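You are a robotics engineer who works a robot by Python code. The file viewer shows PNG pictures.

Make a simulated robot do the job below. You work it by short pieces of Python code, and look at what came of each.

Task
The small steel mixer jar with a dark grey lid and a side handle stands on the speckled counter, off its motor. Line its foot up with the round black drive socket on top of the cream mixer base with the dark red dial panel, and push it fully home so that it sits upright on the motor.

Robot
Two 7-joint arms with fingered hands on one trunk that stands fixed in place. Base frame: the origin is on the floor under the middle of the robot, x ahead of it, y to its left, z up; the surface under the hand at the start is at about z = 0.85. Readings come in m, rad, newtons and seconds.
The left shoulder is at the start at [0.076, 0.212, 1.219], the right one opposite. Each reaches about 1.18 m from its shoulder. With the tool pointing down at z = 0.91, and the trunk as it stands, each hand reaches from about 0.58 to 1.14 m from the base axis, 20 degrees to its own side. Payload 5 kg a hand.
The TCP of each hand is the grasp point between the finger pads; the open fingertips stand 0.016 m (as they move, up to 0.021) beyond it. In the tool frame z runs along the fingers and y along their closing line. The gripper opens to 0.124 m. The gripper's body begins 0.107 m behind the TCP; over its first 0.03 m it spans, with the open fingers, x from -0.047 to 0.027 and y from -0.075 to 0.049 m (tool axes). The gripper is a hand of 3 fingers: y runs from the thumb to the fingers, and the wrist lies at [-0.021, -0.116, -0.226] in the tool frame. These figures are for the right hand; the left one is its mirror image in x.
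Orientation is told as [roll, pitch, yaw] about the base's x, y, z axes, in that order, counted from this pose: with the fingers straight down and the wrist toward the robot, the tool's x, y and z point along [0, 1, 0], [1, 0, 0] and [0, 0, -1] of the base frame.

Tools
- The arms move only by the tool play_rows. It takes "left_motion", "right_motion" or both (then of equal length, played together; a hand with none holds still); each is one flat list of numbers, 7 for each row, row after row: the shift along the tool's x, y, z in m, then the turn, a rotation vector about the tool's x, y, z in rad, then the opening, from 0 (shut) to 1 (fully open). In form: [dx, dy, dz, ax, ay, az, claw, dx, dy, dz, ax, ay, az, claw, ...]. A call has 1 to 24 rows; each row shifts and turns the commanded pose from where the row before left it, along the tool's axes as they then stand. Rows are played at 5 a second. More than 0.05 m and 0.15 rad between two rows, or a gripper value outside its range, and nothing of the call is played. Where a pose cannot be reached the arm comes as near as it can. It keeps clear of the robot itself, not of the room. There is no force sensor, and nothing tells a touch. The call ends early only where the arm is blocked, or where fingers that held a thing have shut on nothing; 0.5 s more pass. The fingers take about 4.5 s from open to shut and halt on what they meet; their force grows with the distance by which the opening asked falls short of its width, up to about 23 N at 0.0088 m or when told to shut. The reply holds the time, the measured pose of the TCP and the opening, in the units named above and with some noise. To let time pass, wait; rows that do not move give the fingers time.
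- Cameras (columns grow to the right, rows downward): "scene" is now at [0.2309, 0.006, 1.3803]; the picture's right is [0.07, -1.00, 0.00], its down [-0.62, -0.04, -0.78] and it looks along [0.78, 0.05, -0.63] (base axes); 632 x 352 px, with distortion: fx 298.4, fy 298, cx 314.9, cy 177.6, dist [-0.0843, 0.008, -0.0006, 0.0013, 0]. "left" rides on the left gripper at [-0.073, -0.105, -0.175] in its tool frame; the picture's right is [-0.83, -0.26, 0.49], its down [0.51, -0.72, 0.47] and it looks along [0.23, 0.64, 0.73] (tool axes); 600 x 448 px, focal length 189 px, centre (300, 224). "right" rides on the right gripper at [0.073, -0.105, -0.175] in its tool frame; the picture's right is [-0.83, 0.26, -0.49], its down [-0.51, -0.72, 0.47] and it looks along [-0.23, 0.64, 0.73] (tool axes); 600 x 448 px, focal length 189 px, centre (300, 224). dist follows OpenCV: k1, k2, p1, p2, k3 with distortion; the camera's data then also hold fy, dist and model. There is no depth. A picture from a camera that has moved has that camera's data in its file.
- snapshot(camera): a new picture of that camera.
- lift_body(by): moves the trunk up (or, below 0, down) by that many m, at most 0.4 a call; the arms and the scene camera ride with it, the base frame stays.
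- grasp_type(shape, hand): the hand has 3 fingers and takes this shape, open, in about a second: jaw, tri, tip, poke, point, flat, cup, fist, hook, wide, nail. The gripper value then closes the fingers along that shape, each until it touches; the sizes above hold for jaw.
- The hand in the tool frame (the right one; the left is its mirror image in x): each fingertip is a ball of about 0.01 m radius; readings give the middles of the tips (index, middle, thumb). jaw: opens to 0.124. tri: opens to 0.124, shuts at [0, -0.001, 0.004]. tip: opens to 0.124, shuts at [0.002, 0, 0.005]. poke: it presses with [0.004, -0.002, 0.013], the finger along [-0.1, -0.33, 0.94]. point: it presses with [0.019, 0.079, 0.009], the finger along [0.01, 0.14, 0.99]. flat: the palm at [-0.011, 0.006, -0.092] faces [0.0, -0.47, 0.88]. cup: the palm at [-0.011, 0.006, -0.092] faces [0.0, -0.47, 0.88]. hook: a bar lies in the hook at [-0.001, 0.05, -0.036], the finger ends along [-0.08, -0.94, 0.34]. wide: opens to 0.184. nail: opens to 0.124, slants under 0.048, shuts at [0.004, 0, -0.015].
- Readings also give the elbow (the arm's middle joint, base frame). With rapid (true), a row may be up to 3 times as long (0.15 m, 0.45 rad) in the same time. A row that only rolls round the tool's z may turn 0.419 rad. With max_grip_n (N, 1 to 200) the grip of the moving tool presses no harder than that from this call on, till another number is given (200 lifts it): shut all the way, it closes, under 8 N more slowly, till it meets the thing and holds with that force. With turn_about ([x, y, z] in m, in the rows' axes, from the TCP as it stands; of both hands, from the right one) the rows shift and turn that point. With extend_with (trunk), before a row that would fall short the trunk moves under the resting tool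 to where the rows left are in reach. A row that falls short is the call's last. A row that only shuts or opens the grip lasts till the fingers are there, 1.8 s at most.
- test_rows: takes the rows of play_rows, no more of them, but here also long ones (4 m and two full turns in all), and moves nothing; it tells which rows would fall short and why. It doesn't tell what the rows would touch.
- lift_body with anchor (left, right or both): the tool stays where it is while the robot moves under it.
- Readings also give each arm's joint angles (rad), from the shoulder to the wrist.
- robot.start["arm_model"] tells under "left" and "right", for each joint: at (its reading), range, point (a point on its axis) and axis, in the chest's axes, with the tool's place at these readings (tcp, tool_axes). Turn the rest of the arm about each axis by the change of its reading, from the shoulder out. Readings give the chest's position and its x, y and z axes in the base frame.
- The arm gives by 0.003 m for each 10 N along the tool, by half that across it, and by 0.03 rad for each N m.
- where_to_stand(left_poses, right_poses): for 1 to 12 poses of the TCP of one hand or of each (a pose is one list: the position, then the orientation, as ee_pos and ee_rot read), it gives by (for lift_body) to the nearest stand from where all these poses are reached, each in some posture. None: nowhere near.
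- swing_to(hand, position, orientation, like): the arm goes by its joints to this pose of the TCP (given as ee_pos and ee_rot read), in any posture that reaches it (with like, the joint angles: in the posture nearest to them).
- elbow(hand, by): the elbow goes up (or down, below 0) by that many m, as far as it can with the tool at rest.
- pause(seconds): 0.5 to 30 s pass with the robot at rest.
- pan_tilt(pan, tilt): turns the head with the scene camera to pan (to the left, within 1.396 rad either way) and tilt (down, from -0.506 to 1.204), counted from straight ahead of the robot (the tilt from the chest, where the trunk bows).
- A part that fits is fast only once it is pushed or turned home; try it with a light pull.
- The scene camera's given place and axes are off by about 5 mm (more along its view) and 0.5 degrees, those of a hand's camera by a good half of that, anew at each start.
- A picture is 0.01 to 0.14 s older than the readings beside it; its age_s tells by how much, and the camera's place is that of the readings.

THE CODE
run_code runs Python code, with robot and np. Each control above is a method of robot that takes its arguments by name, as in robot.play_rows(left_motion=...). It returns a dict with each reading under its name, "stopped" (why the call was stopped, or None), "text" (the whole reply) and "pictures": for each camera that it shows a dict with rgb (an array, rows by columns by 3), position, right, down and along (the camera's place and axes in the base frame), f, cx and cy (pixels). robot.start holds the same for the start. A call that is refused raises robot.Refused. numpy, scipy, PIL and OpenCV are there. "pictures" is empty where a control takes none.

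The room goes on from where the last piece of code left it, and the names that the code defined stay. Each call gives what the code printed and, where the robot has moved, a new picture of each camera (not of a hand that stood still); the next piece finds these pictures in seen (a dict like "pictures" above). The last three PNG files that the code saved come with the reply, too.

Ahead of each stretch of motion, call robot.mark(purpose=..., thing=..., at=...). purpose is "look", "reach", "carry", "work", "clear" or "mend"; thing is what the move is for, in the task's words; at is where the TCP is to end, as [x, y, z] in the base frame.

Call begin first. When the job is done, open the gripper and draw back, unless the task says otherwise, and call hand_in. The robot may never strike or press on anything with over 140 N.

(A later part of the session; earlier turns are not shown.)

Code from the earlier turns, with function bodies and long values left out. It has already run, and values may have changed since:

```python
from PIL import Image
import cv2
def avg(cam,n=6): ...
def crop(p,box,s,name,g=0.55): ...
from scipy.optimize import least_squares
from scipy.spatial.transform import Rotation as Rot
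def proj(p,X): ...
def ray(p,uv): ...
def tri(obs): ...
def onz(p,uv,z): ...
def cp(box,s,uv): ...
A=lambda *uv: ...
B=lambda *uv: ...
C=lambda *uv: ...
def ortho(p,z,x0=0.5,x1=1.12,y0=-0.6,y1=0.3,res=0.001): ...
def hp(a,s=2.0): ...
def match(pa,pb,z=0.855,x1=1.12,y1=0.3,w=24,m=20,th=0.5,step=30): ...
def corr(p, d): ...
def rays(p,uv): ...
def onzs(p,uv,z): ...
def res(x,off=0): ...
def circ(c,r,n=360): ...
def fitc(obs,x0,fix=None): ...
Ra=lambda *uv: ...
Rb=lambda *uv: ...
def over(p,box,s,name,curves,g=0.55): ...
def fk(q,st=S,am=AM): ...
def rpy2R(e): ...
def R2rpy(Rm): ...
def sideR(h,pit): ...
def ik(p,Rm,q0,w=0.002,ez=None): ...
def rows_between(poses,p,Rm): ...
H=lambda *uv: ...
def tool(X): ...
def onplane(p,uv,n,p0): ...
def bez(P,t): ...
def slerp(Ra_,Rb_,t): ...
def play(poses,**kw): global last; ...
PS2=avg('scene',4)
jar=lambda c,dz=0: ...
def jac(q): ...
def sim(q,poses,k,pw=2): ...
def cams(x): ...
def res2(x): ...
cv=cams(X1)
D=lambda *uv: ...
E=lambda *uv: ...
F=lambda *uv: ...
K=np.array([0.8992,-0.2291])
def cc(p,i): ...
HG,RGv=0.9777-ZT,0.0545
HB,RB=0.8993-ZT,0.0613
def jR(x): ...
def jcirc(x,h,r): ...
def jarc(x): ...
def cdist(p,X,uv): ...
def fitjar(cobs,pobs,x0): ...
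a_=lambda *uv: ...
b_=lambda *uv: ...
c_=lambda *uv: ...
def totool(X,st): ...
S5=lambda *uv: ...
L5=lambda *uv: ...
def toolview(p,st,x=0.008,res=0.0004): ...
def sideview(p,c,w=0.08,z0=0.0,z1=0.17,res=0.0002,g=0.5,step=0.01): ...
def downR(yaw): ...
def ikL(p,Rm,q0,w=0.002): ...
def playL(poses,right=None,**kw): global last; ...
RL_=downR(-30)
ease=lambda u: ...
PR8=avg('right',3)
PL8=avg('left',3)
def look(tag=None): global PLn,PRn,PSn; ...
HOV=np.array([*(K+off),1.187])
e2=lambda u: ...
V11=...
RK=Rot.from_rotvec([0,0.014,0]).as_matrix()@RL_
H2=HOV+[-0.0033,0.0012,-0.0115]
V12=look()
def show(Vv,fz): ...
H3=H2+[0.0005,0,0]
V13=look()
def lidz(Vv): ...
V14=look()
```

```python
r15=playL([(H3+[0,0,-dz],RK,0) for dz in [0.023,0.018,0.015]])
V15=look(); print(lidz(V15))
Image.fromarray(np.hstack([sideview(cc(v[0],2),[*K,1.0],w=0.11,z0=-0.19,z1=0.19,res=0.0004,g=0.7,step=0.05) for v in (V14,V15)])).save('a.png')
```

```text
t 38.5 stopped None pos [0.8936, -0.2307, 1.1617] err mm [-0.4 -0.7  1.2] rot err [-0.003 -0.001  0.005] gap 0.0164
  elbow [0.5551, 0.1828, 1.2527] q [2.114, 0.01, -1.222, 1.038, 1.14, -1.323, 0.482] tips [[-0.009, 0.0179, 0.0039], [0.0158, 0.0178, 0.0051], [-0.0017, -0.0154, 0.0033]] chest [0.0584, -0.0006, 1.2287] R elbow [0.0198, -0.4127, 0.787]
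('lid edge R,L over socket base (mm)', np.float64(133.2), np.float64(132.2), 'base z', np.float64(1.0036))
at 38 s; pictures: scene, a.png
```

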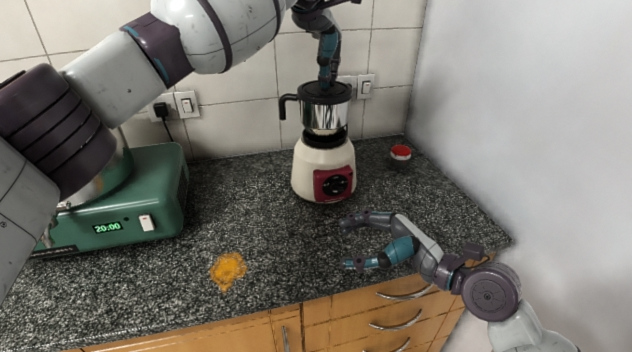

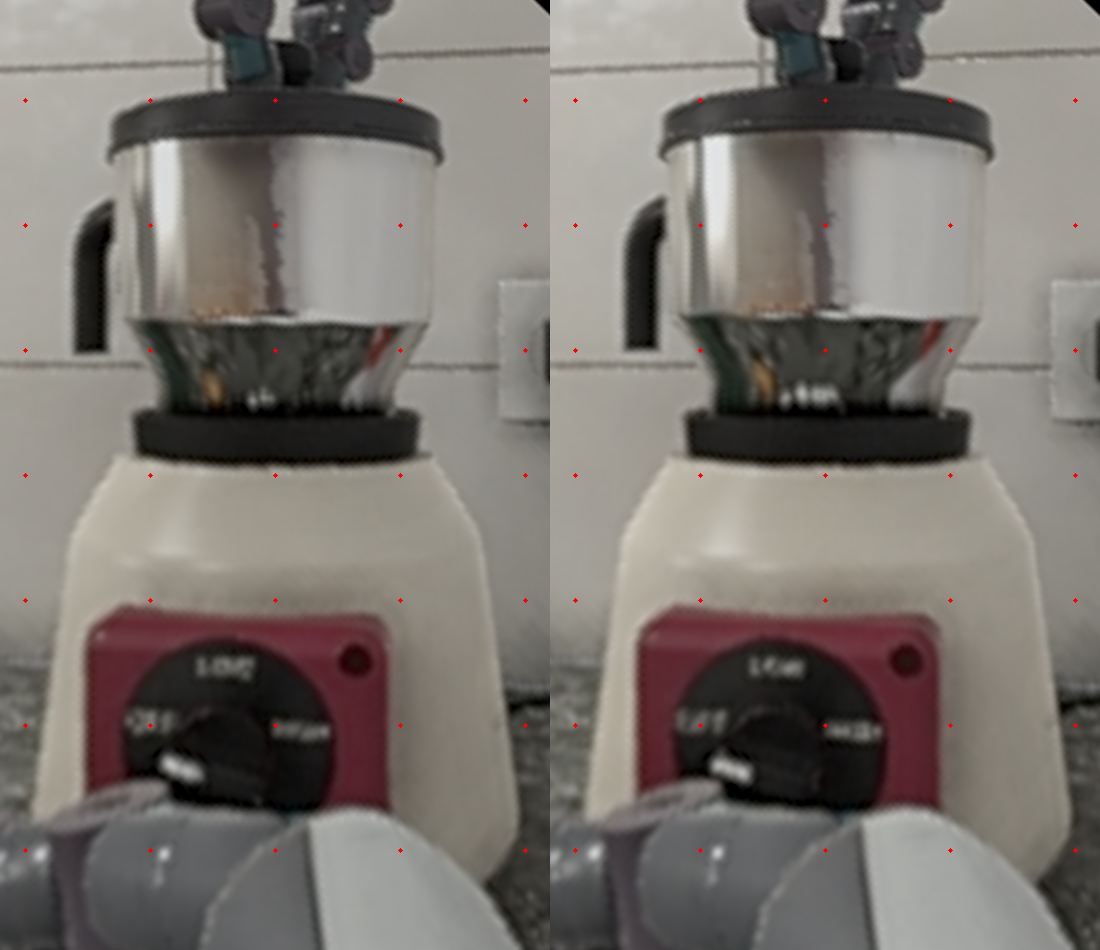

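```python
def topview(p,z,w=0.07,res=0.0002,g=0.45,gain=3.0):
    xs=np.arange(w,-w,-res);X,Y=np.meshgrid(xs,xs,indexing='ij')
    uv=proj(p,np.stack([K[0]+X.ravel(),K[1]+Y.ravel(),np.full(X.size,z)],1)).reshape(*X.shape,2).astype(np.float32)
    a=cv2.remap(np.asarray(p['rgb']).astype(np.float32),uv[...,0],uv[...,1],cv2.INTER_CUBIC)
    a=(255*((a*gain).clip(0,255)/255)**g).astype(np.uint8).copy()
    for y in np.arange(-6,7)*.01:
        for x in np.arange(-6,7)*.01: cv2.circle(a,(int(round((y+w)/res)),int(round((w-x)/res))),1,(255,0,0),-1)
    return a
Image.fromarray(np.hstack([topview(cv['r0'],1.01,gain=6,g=0.8),topview(cv['l0'],1.01,gain=6,g=0.8)])).save('a.png')
Image.fromarray(np.hstack([topview(cv['r1'],1.01,gain=6,g=0.8),topview(cc(PL8,1),1.01,gain=6,g=0.8)])).save('b.png')
Image.fromarray(np.vstack([sideview(cc(v,2),[*K,1.0],w=0.07,z0=-0.005,z1=0.045,res=0.00015,g=0.5,step=0.01) for v in (PR8,V11[0],V14[0])])).save('c.png')
print([v['position'].round(3) for v in (cv['r0'],cv['l0'],cv['r1'],cc(PL8,1))])
```

```text
[array([ 0.621, -0.337,  1.374]), array([0.539, 0.116, 1.445]), array([ 0.543, -0.326,  1.204]), array([ 0.516, -0.073,  1.206])]
at 38 s; pictures: a.png, b.png, c.png
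```

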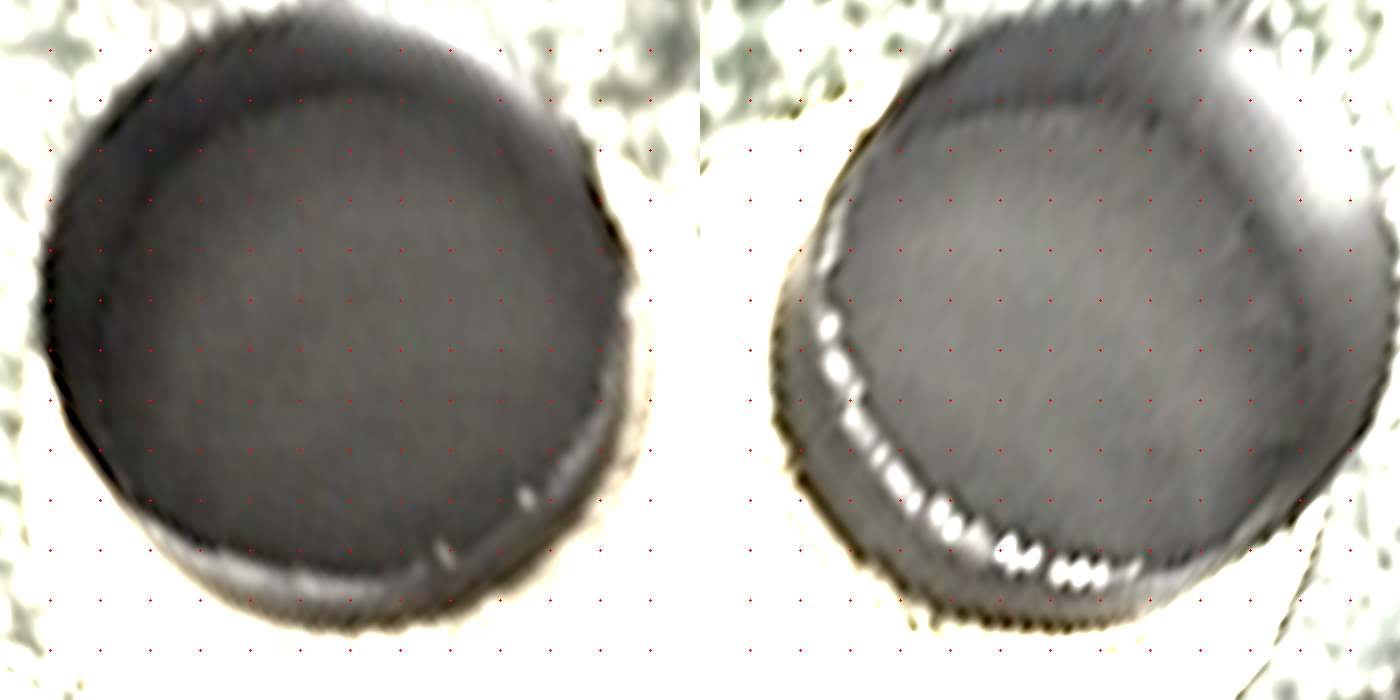

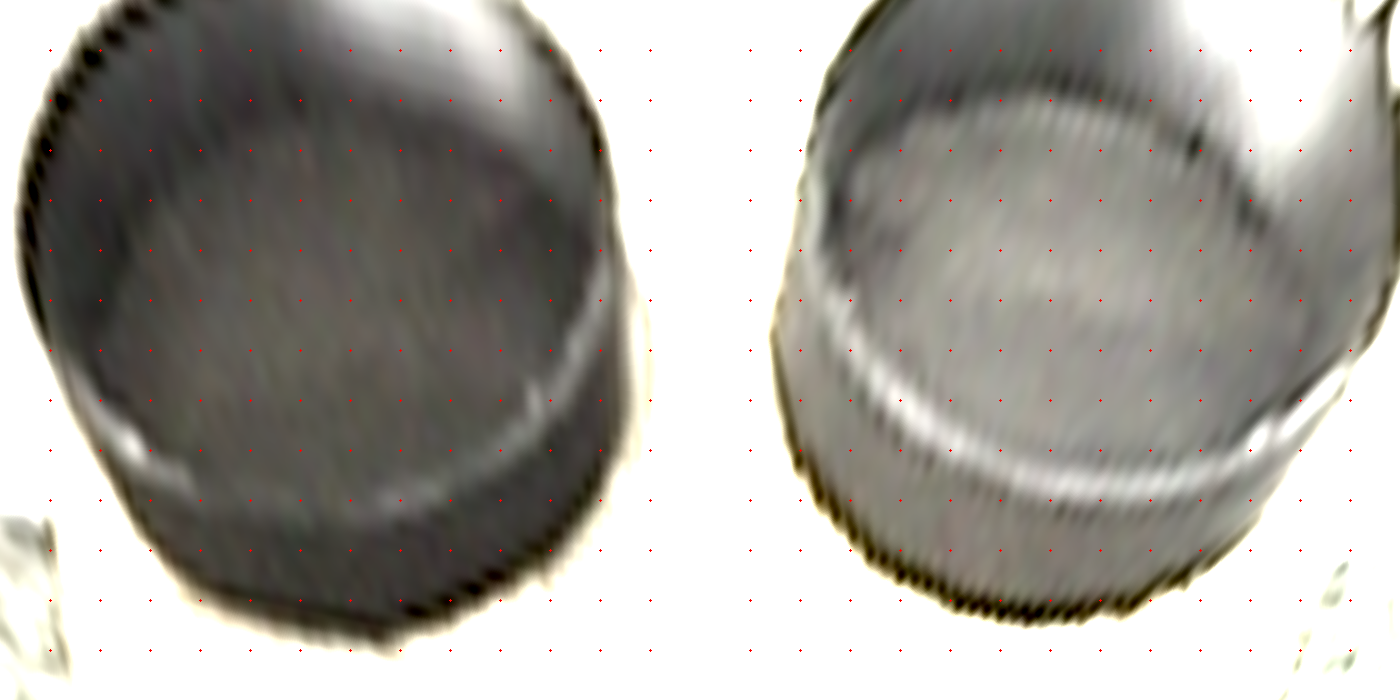

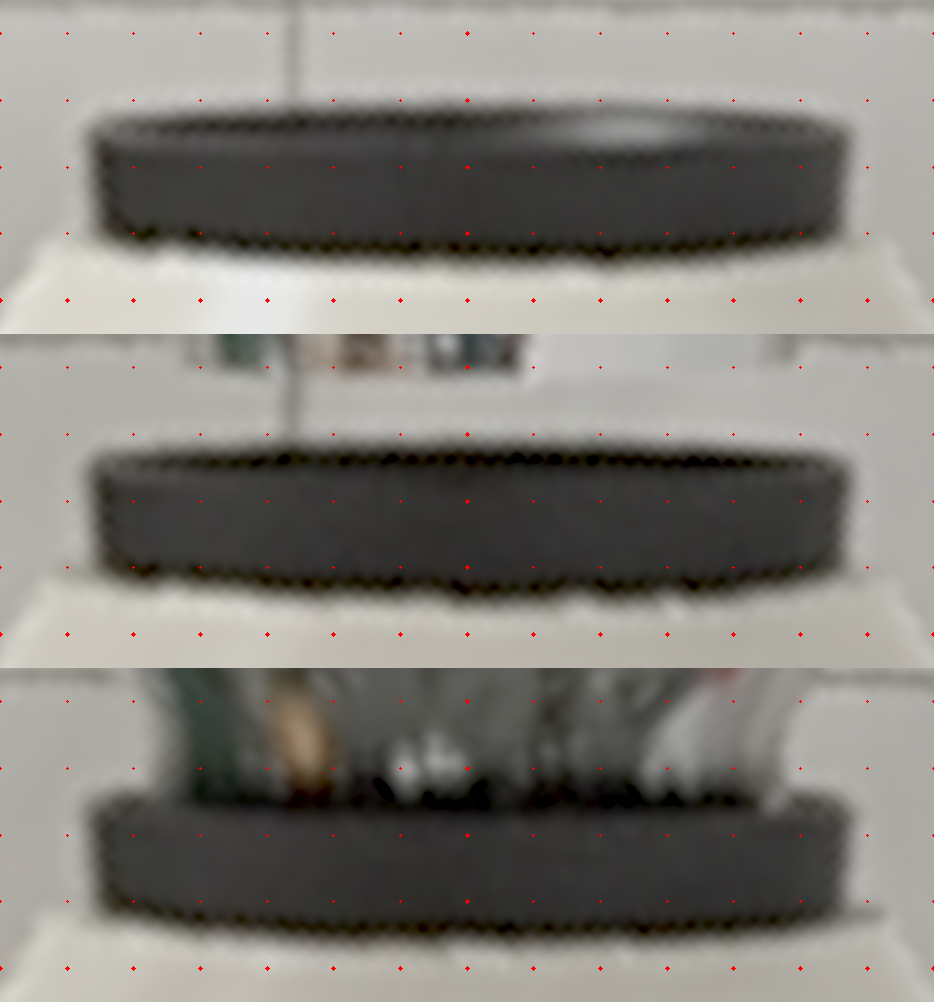

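```python
from scipy.ndimage import map_coordinates
def edgefit(p,z,r0,sgn,a0,a1,w=0.004,c=None):
    g=np.asarray(p['rgb']).mean(2); c=K.copy() if c is None else c; P=[]
    rs=np.arange(r0-w,r0+w,0.0001)
    for a in np.radians(np.arange(a0,a1,2.)):
        d=np.array([np.cos(a),np.sin(a)]);X=np.c_[c+rs[:,None]*d,np.full(len(rs),z)];uv=proj(p,X)
        v=map_coordinates(g,[uv[:,1],uv[:,0]],order=3);gr=np.gradient(v)*sgn;i=gr.argmax()
        if 2<i<len(rs)-3: P.append(X[i,:2])
    P=np.array(P);s=least_squares(lambda x:(np.linalg.norm(P-x[:2],axis=1)-x[2])*1000,[*c,r0],loss='cauchy',f_scale=0.3)
    return ((s.x[:2]-K)*1000).round(1),round(s.x[2]*1000,1),round(float(np.median(abs(s.fun))),2)
for nm,v,fz in [('hover',V11,1.040),('rim',V12,1.027),('in',V13,1.0105),('pressed',V14,1.0105),('pulled',V15,1.012)]:
    ll=cc(v[2],1)
    print(nm,'lid',edgefit(ll,fz+0.1295,0.0545,1,100,290),'top',edgefit(ll,1.0083,0.0635,1,135,240))
```

```text
hover lid (array([3.1, 0.8]), np.float64(55.1), 0.11) top (array([-0.9,  1.9]), np.float64(62.1), 0.16)
rim lid (array([0.4, 0.8]), np.float64(55.5), 0.09) top (array([-0.8,  0.7]), np.float64(62.0), 0.13)
in lid (array([0.3, 1.6]), np.float64(55.7), 0.11) top (array([-1.5,  1.4]), np.float64(62.1), 0.1)
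pressed lid (array([1.1, 2.1]), np.float64(55.4), 0.09) top (array([-0.5,  1.7]), np.float64(62.0), 0.1)
pulled lid (array([2.8, 2.9]), np.float64(55.7), 0.06) top (array([-0.6,  2.1]), np.float64(62.0), 0.16)
at 38 s; pictures: none, as the robot has not moved
```

```python
H4=H3+[-0.0023,-0.0005,0]
robot.mark(purpose='work',thing='small steel mixer jar into the drive socket',at=(H4+[0,0,-0.018]).round(4).tolist())
r16=playL([(H3+[-0.0012,-0.0003,-0.009],RK,0),(H4+[0,0,-0.002],RK,0),(H4+[0,0,0.003],RK,0)])
V16=look(); show(V16,1.030)
ll=cc(V16[2],1); print('lid',edgefit(ll,1.030+0.1295,0.0545,1,100,290),'top',edgefit(ll,1.0083,0.0635,1,135,240),'body',edgefit(ll,1.030+0.051,0.061,-1,150,215))
for v,fz in [(V11,1.04),(V12,1.027)]: print(edgefit(cc(v[2],1),fz+0.051,0.060,-1,150,215,w=0.006))
```

```text
t 39.5 stopped None pos [0.8916, -0.2306, 1.1798] err mm [-0.1 -0.1  1.3] rot err [-0.001 -0.002  0.005] gap 0.0164
  elbow [0.553, 0.18, 1.2619] q [2.135, 0.005, -1.208, 1.028, 1.147, -1.344, 0.475] tips [[-0.009, 0.0179, 0.0039], [0.0158, 0.0178, 0.0051], [-0.0017, -0.0154, 0.0033]] chest [0.0585, -0.0007, 1.2288] R elbow [0.0198, -0.4127, 0.787]
lid (array([0.8, 1.7]), np.float64(56.0), 0.09) top (array([-1.8,  0.7]), np.float64(62.0), 0.13) body (array([-0.5,  1.7]), np.float64(62.0), 0.08)
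(array([4.8, 0.6]), np.float64(62.8), 0.1)
(array([0.4, 0.4]), np.float64(62.5), 0.08)
at 39 s; pictures: scene, left, a.png, b.png, c.png
```

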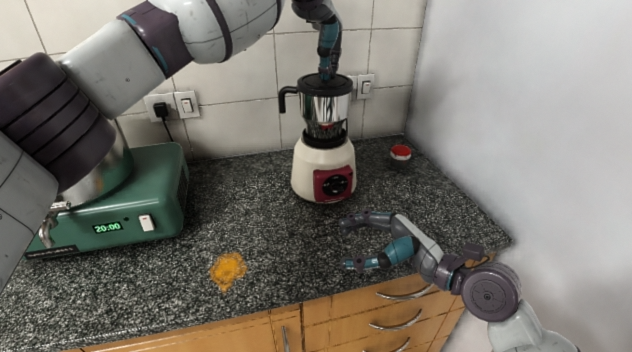

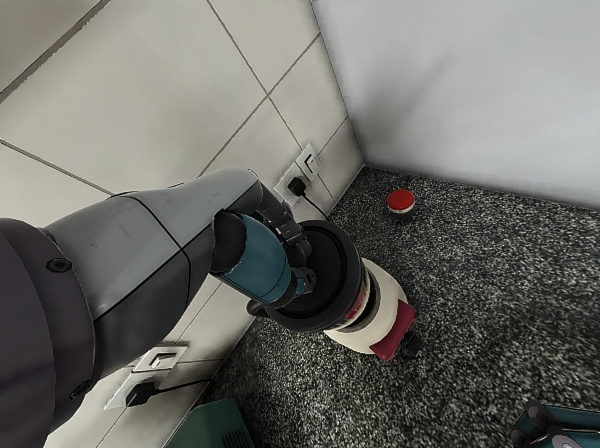

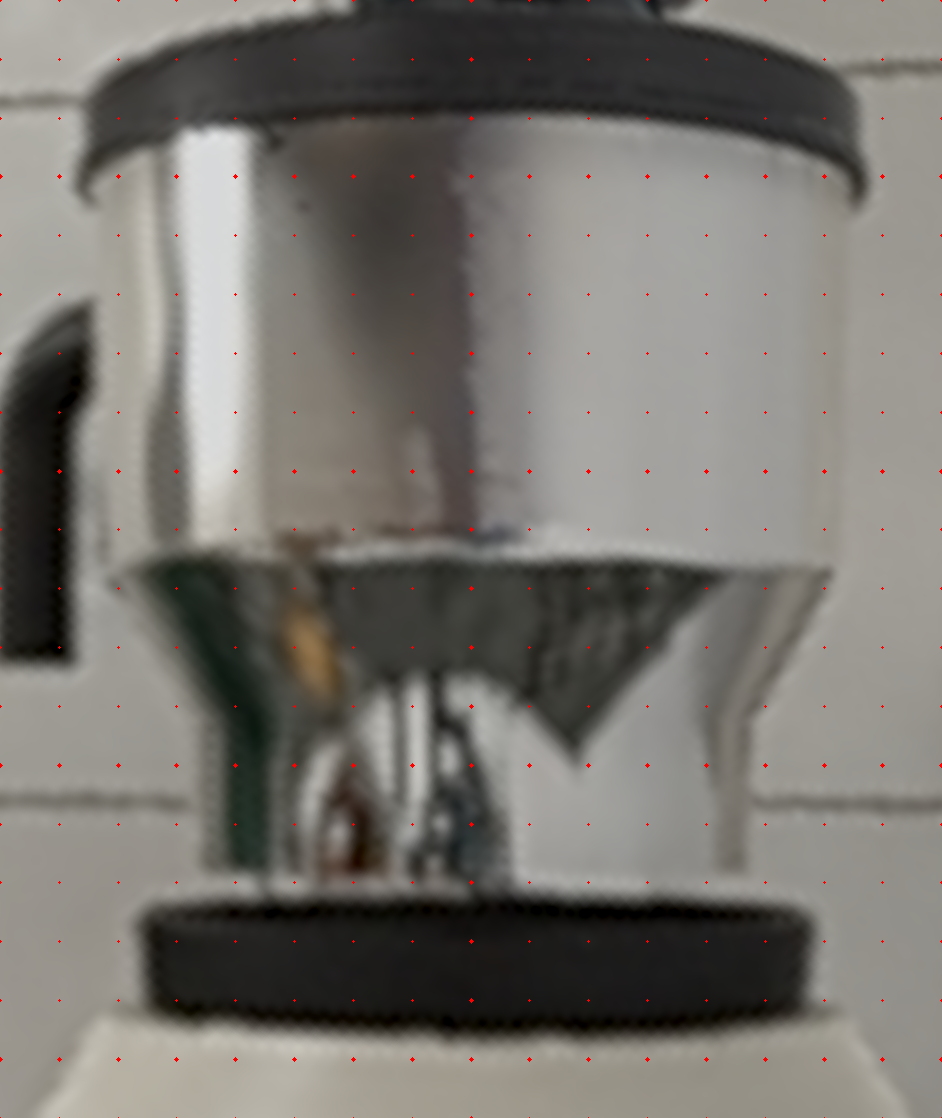

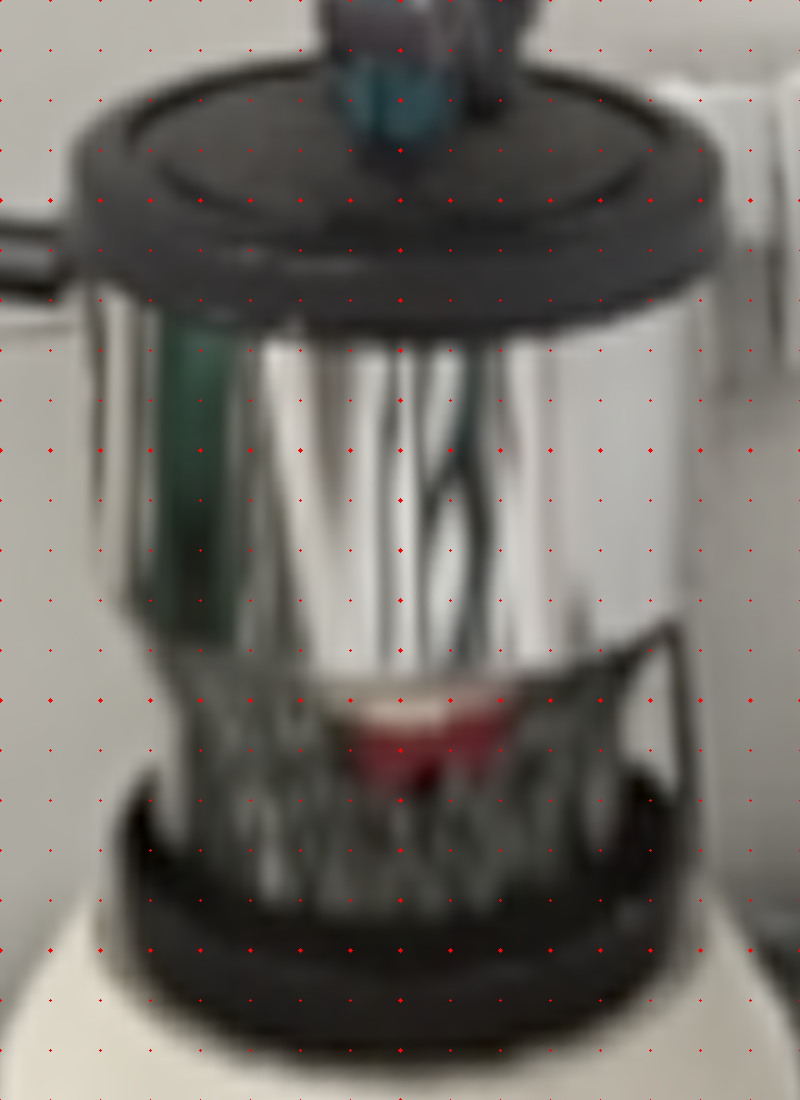

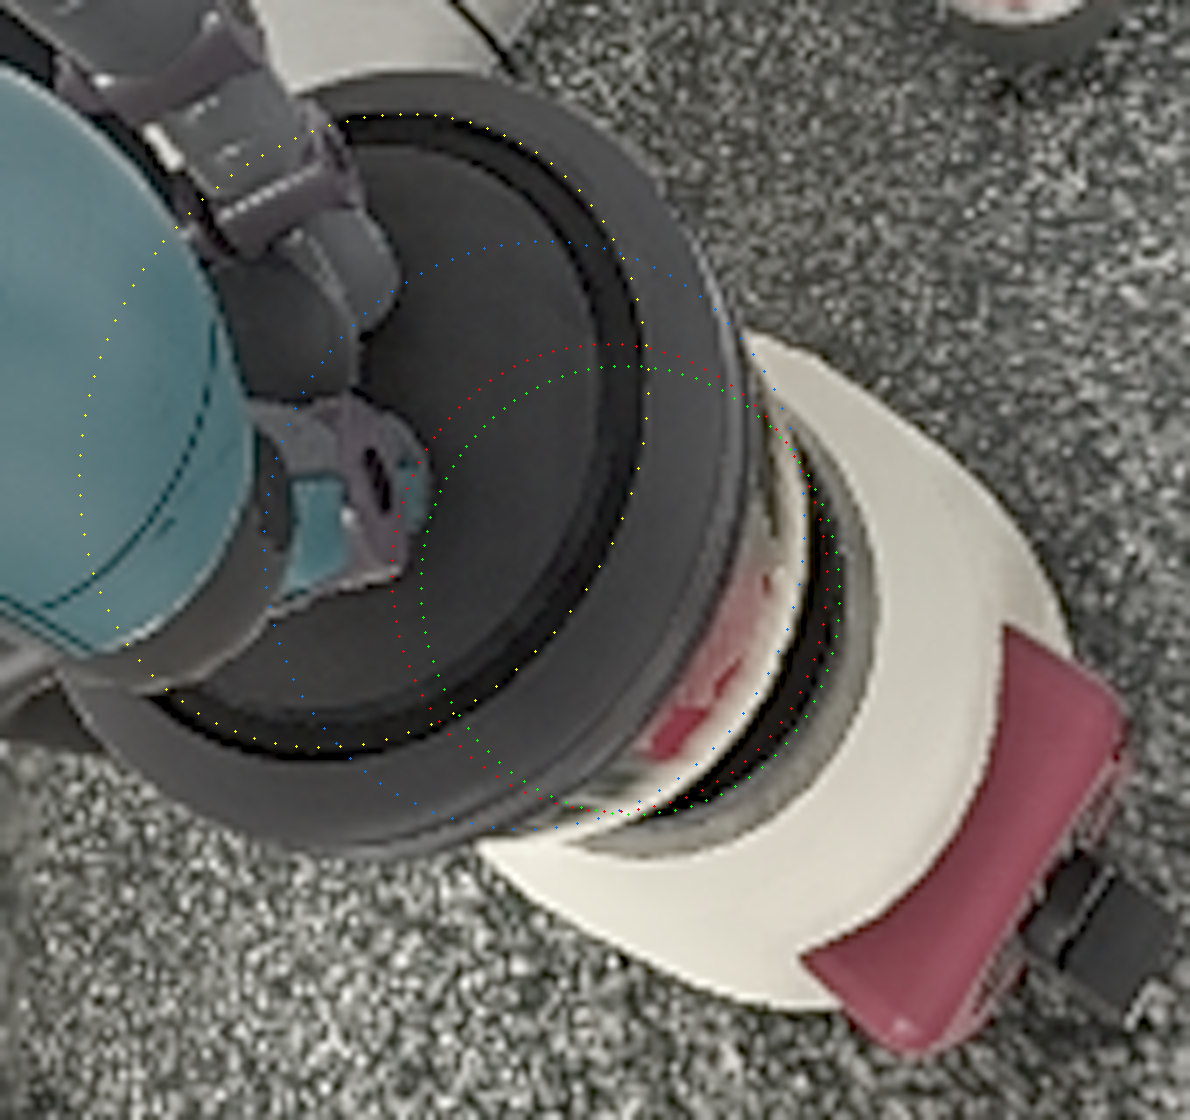

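```python
H5=H4+[-0.0009,-0.0009,0]
r17=playL([(H5+[0,0,-dz],RK,0) for dz in [0.002,0.008,0.014,0.019,0.024,0.029,0.0335,0.0335,0.0335]])
V17=look(); show(V17,1.0105); print(lidz(V17))
ll=cc(V17[2],1); print('lid',edgefit(ll,1.0105+0.1295,0.0545,1,100,290),'top',edgefit(ll,1.0083,0.0635,1,135,240))
```

```text
t 41.4 stopped None pos [0.8913, -0.2319, 1.1578] err mm [ 0.5 -0.5 15.8] rot err [-0.01  -0.007  0.002] gap 0.0172
  elbow [0.5548, 0.1889, 1.2468] q [2.107, 0.016, -1.223, 1.052, 1.131, -1.316, 0.492] tips [[-0.0085, 0.0191, 0.0031], [0.0165, 0.0189, 0.004], [0.0001, -0.0139, 0.0029]] chest [0.0566, 0.0004, 1.2297] R elbow [0.0173, -0.4129, 0.79]
('lid edge R,L over socket base (mm)', np.float64(131.2), np.float64(129.9), 'base z', np.float64(1.0038))
lid (array([-0.8,  0.3]), np.float64(55.3), 0.09) top (array([-0.9,  0.6]), np.float64(62.0), 0.09)
at 41 s; pictures: scene, left, a.png, b.png, c.png
```

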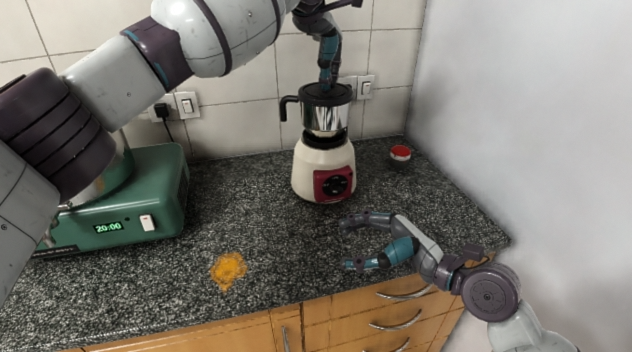

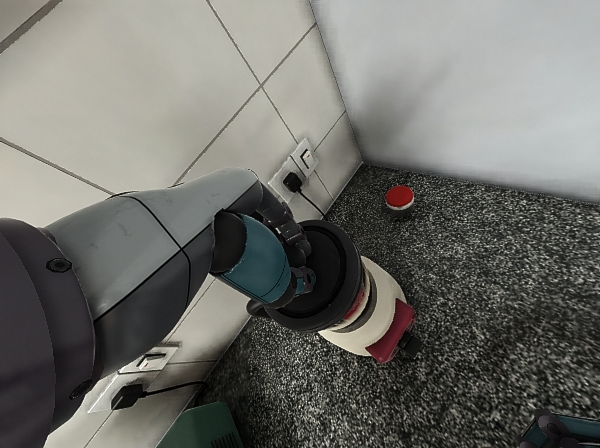

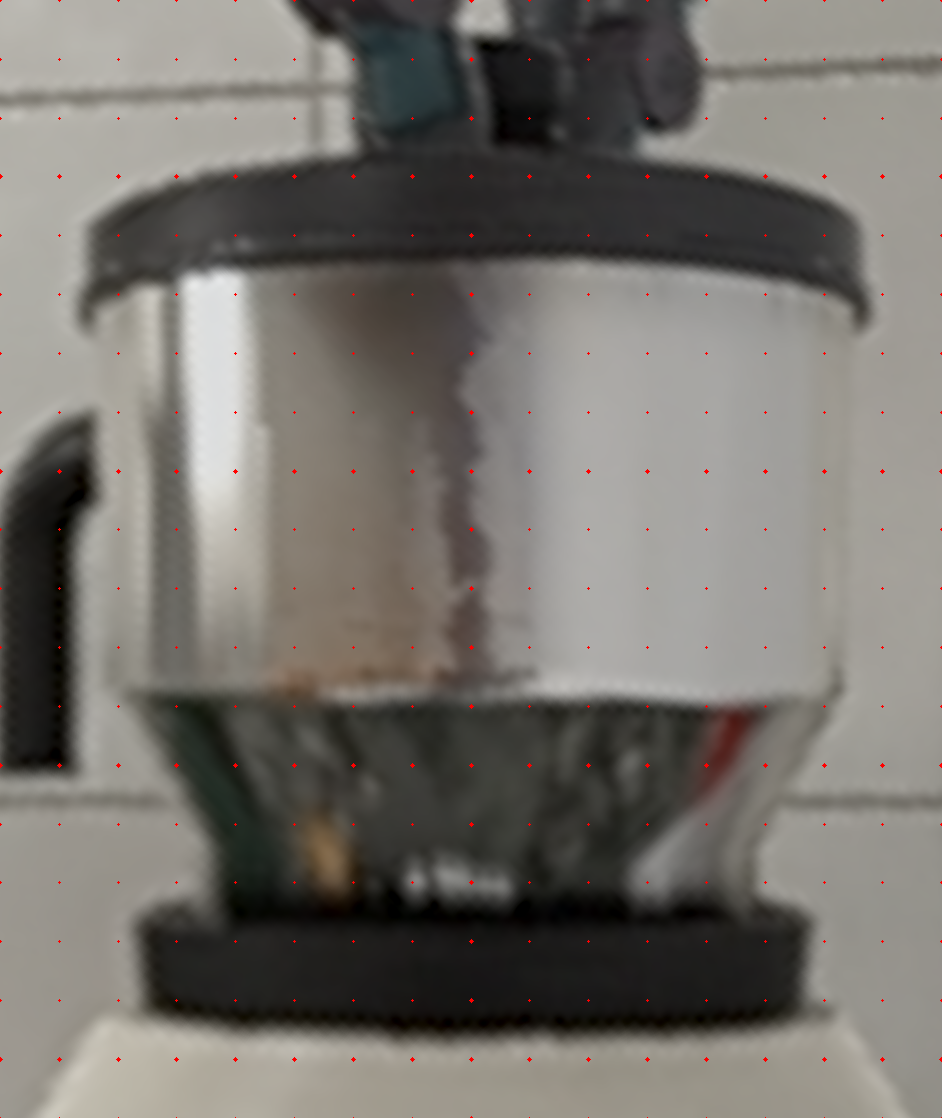

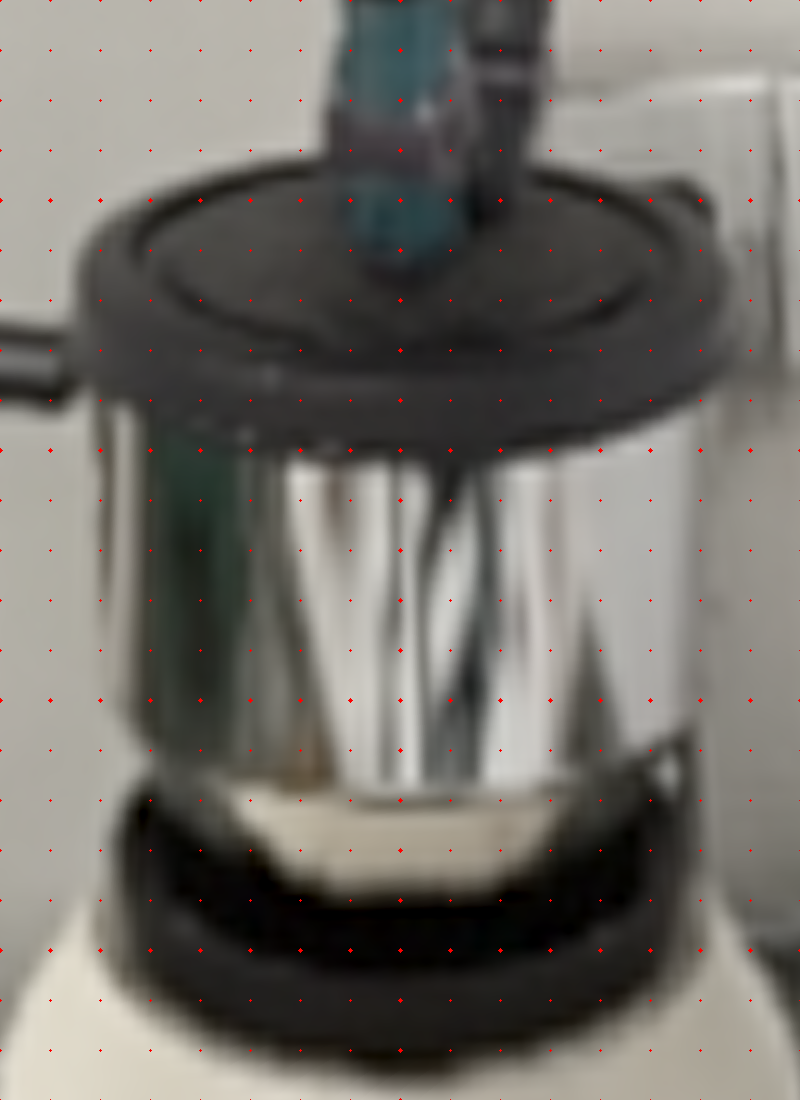

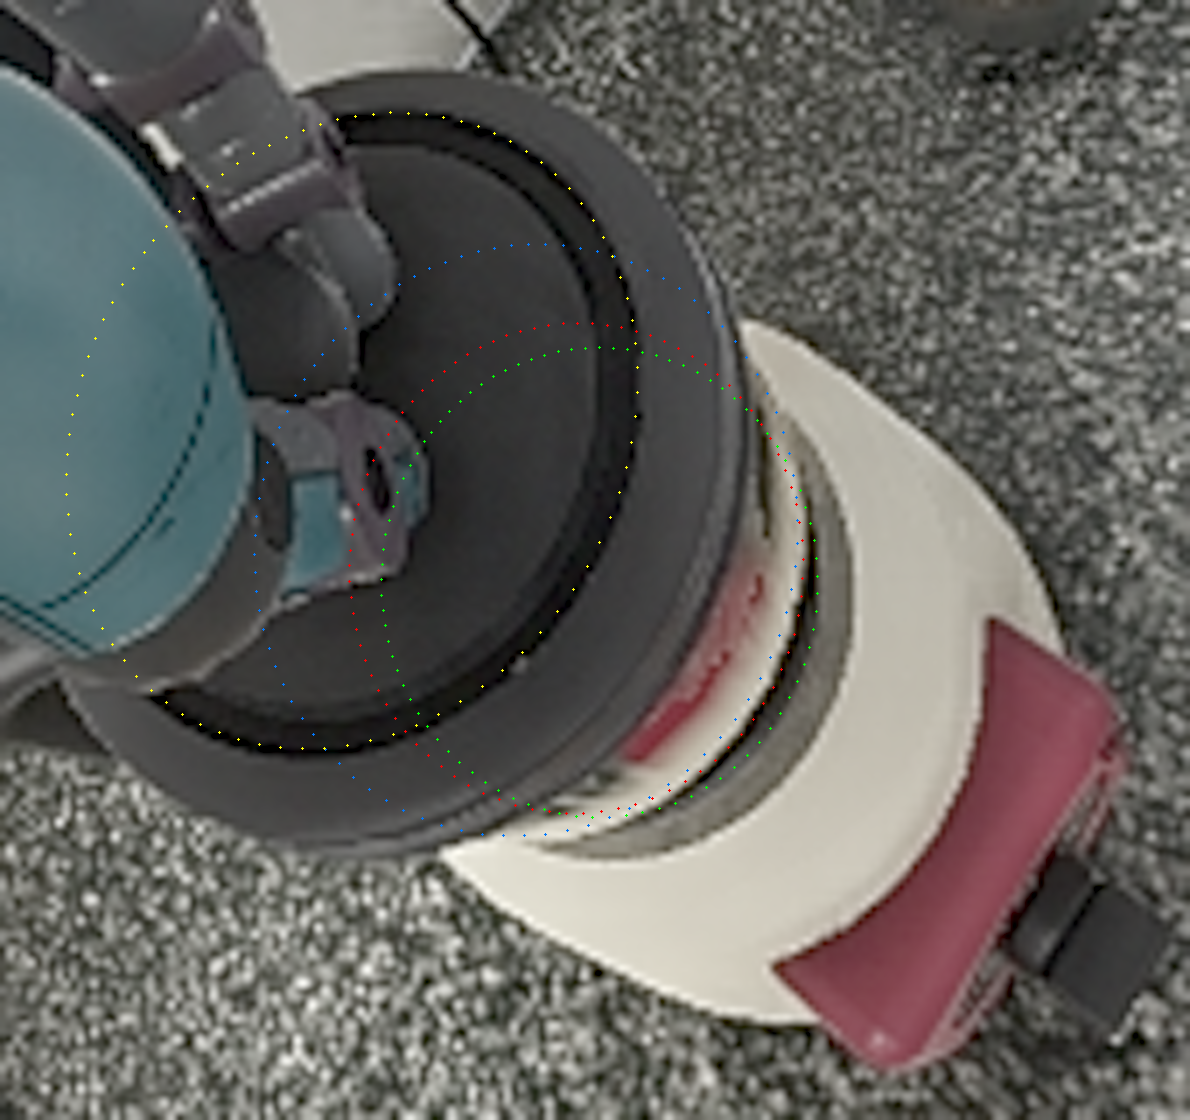

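```python
r18=playL([(H5+[0,0,-dz],RK,0) for dz in [0.027,0.022,0.0185,0.0168,0.0157]])
V18=look(); print(lidz(V18))
ll=cc(V18[2],1); print('lid',edgefit(ll,1.0105+0.1295,0.0545,1,100,290),'top',edgefit(ll,1.0083,0.0635,1,135,240))
Image.fromarray(np.hstack([sideview(cc(v[0],2),[*K,1.0],w=0.09,z0=-0.03,z1=0.19,res=0.00028,g=0.7,step=0.05) for v in (V17,V18)])).save('a.png')
```

```text
t 42.6 stopped None pos [0.8919, -0.2317, 1.1602] err mm [ 1.1 -0.3  0.4] rot err [-0.    -0.     0.004] gap 0.0168
  elbow [0.5548, 0.1827, 1.2513] q [2.112, 0.012, -1.218, 1.051, 1.133, -1.328, 0.49] tips [[-0.0071, 0.0181, 0.0036], [0.0165, 0.0189, 0.004], [0.0002, -0.0149, 0.0026]] chest [0.0581, 0.0001, 1.2298] R elbow [0.0168, -0.413, 0.7857]
('lid edge R,L over socket base (mm)', np.float64(134.5), np.float64(133.8), 'base z', np.float64(1.0035))
lid (array([2. , 1.7]), np.float64(56.2), 0.07) top (array([-0.4,  2. ]), np.float64(61.8), 0.14)
at 43 s; pictures: scene, a.png
```

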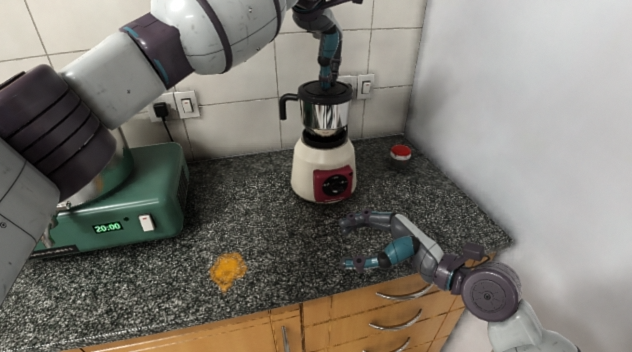

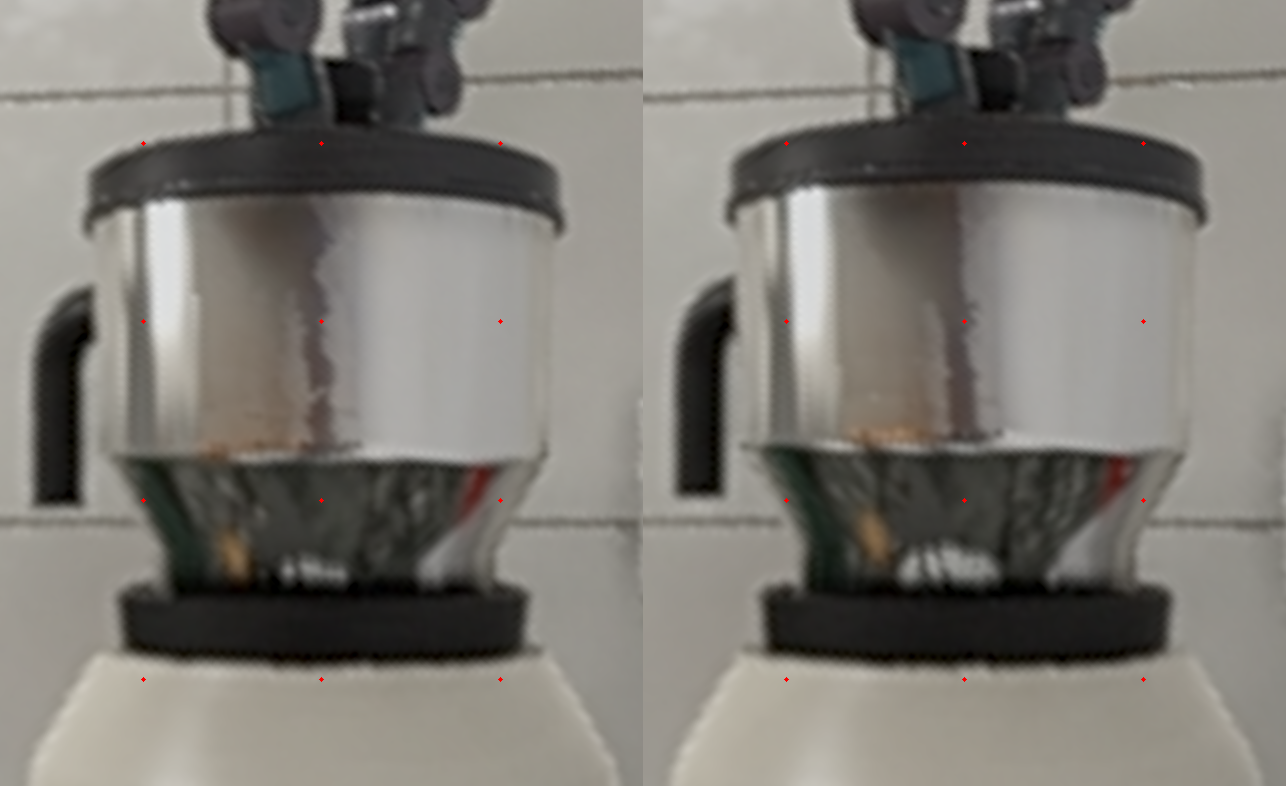

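```python
r19=playL([(H5+[0,0,-dz],RK,0) for dz in [0.009,0.002,-0.003,-0.003,0.002,0.008,0.014,0.019,0.024,0.029,0.032,0.032]])
V19=look(); print(lidz(V19))
ll=cc(V19[2],1); print('lid',edgefit(ll,1.0105+0.1295,0.0545,1,100,290),'top',edgefit(ll,1.0083,0.0635,1,135,240))
Image.fromarray(np.hstack([sideview(cc(v[0],2),[*K,1.0],w=0.09,z0=-0.03,z1=0.19,res=0.00028,g=0.7,step=0.05) for v in (V17,V19)])).save('a.png')
```

```text
t 45.1 stopped None pos [0.8918, -0.2318, 1.1585] err mm [ 1.  -0.4 15. ] rot err [-0.006 -0.006  0.003] gap 0.017
  elbow [0.5562, 0.1856, 1.2469] q [2.108, 0.016, -1.227, 1.054, 1.133, -1.316, 0.494] tips [[-0.0075, 0.0184, 0.0042], [0.0165, 0.0189, 0.004], [-0.0007, -0.0143, 0.0027]] chest [0.0569, -0.0, 1.2297] R elbow [0.0147, -0.4137, 0.7884]
('lid edge R,L over socket base (mm)', np.float64(131.3), np.float64(130.7), 'base z', np.float64(1.0051))
lid (array([-1.3,  3. ]), np.float64(55.4), 0.09) top (array([-1.2,  3.2]), np.float64(61.8), 0.13)
at 45 s; pictures: scene, a.png
```

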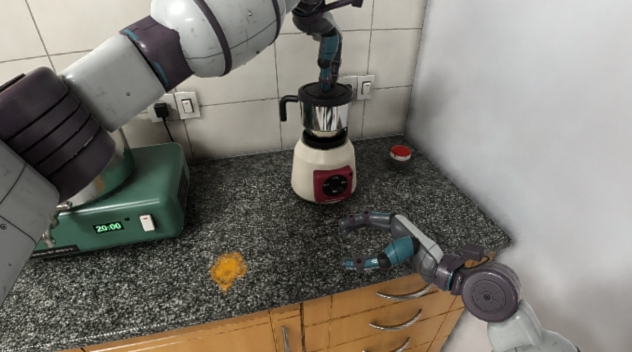

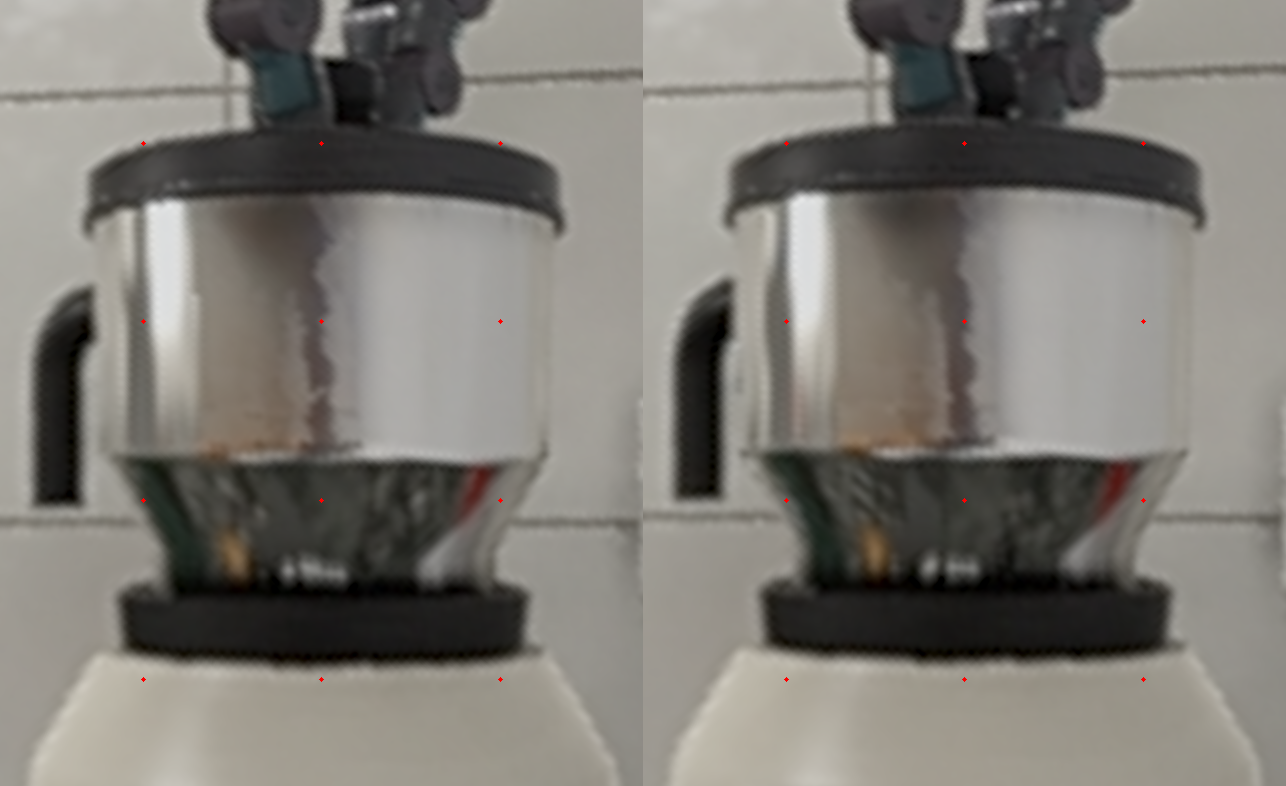

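```python
END=H5+[-0.12,0.08,0.065]
robot.mark(purpose='clear',thing='small steel mixer jar',at=END.round(4).tolist())
r20=playL([(H5+[0,0,-0.026],RK,0),(H5+[0,0,-0.0207],RK,0),(H5+[0,0,-0.0207],RK,0.19),(H5+[0,0,-0.018],RK,0.25),(H5+[0,0,-0.015],RK,0.31),(H5+[0,0,-0.015],RK,0.42)])
if r20['left_finger_gap']>0.045:
    r21=playL([(H5+[0,0,-0.003],RK,0.47),(H5+[0,0,0.015],RK,0.52),(H5+[-0.006,0.004,0.034],RK,0.57),(H5+[-0.026,0.017,0.05],RK,0.62),(H5+[-0.056,0.037,0.059],RK,0.67),(H5+[-0.088,0.058,0.063],RK,0.72),(H5+[-0.11,0.073,0.065],RK,0.77),(END,RK,0.8)])
V21=look(); print(lidz(V21))
ll=cc(V21[2],1); print('lid',edgefit(ll,1.0105+0.1295,0.0545,1,-100,60),'top',edgefit(ll,1.0083,0.0635,1,100,220))
Image.fromarray(np.hstack([sideview(cc(V21[i],k),[*K,1.0],w=0.12,z0=-0.12,z1=0.21,res=0.0004,g=0.7,step=0.05) for i,k in [(0,2),(1,0)]])).save('a.png')
Image.fromarray(np.vstack([crop(PS2,(0,60,632,300),2,None,0.8),crop(V21[1],(0,60,632,300),2,None,0.8)])).save('b.png')
```

```text
t 48.0 stopped None pos [0.8922, -0.2312, 1.1617] err mm [1.4 0.2 1.2] rot err [-0.001 -0.001  0.003] gap 0.0525
  elbow [0.5573, 0.1832, 1.2525] q [2.114, 0.012, -1.22, 1.047, 1.136, -1.328, 0.489] tips [[-0.0093, 0.0357, 0.0049], [0.0141, 0.0359, 0.0047], [-0.0001, -0.0371, 0.0047]] chest [0.0574, -0.0008, 1.23] R elbow [0.0173, -0.4131, 0.7876]
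t 50.1 stopped None pos [0.7725, -0.1525, 1.2401] err mm [ 1.7 -1.1 -0.4] rot err [-0.001 -0.002  0.003] gap 0.0972
  elbow [0.5451, 0.296, 1.2768] q [2.159, 0.248, -1.154, 1.518, 1.21, -1.529, 0.696] tips [[-0.0091, 0.0585, 0.0046], [0.0159, 0.0588, 0.0044], [0.0001, -0.059, 0.0039]] chest [0.0575, -0.0008, 1.2303] R elbow [0.0173, -0.4131, 0.7876]
('lid edge R,L over socket base (mm)', np.float64(131.3), np.float64(130.1), 'base z', np.float64(1.0026))
lid (array([ 2.2, -0.4]), np.float64(52.6), 0.64) top (array([-0.6,  2.4]), np.float64(62.2), 0.15)
at 50 s; pictures: scene, left, a.png, b.png
```

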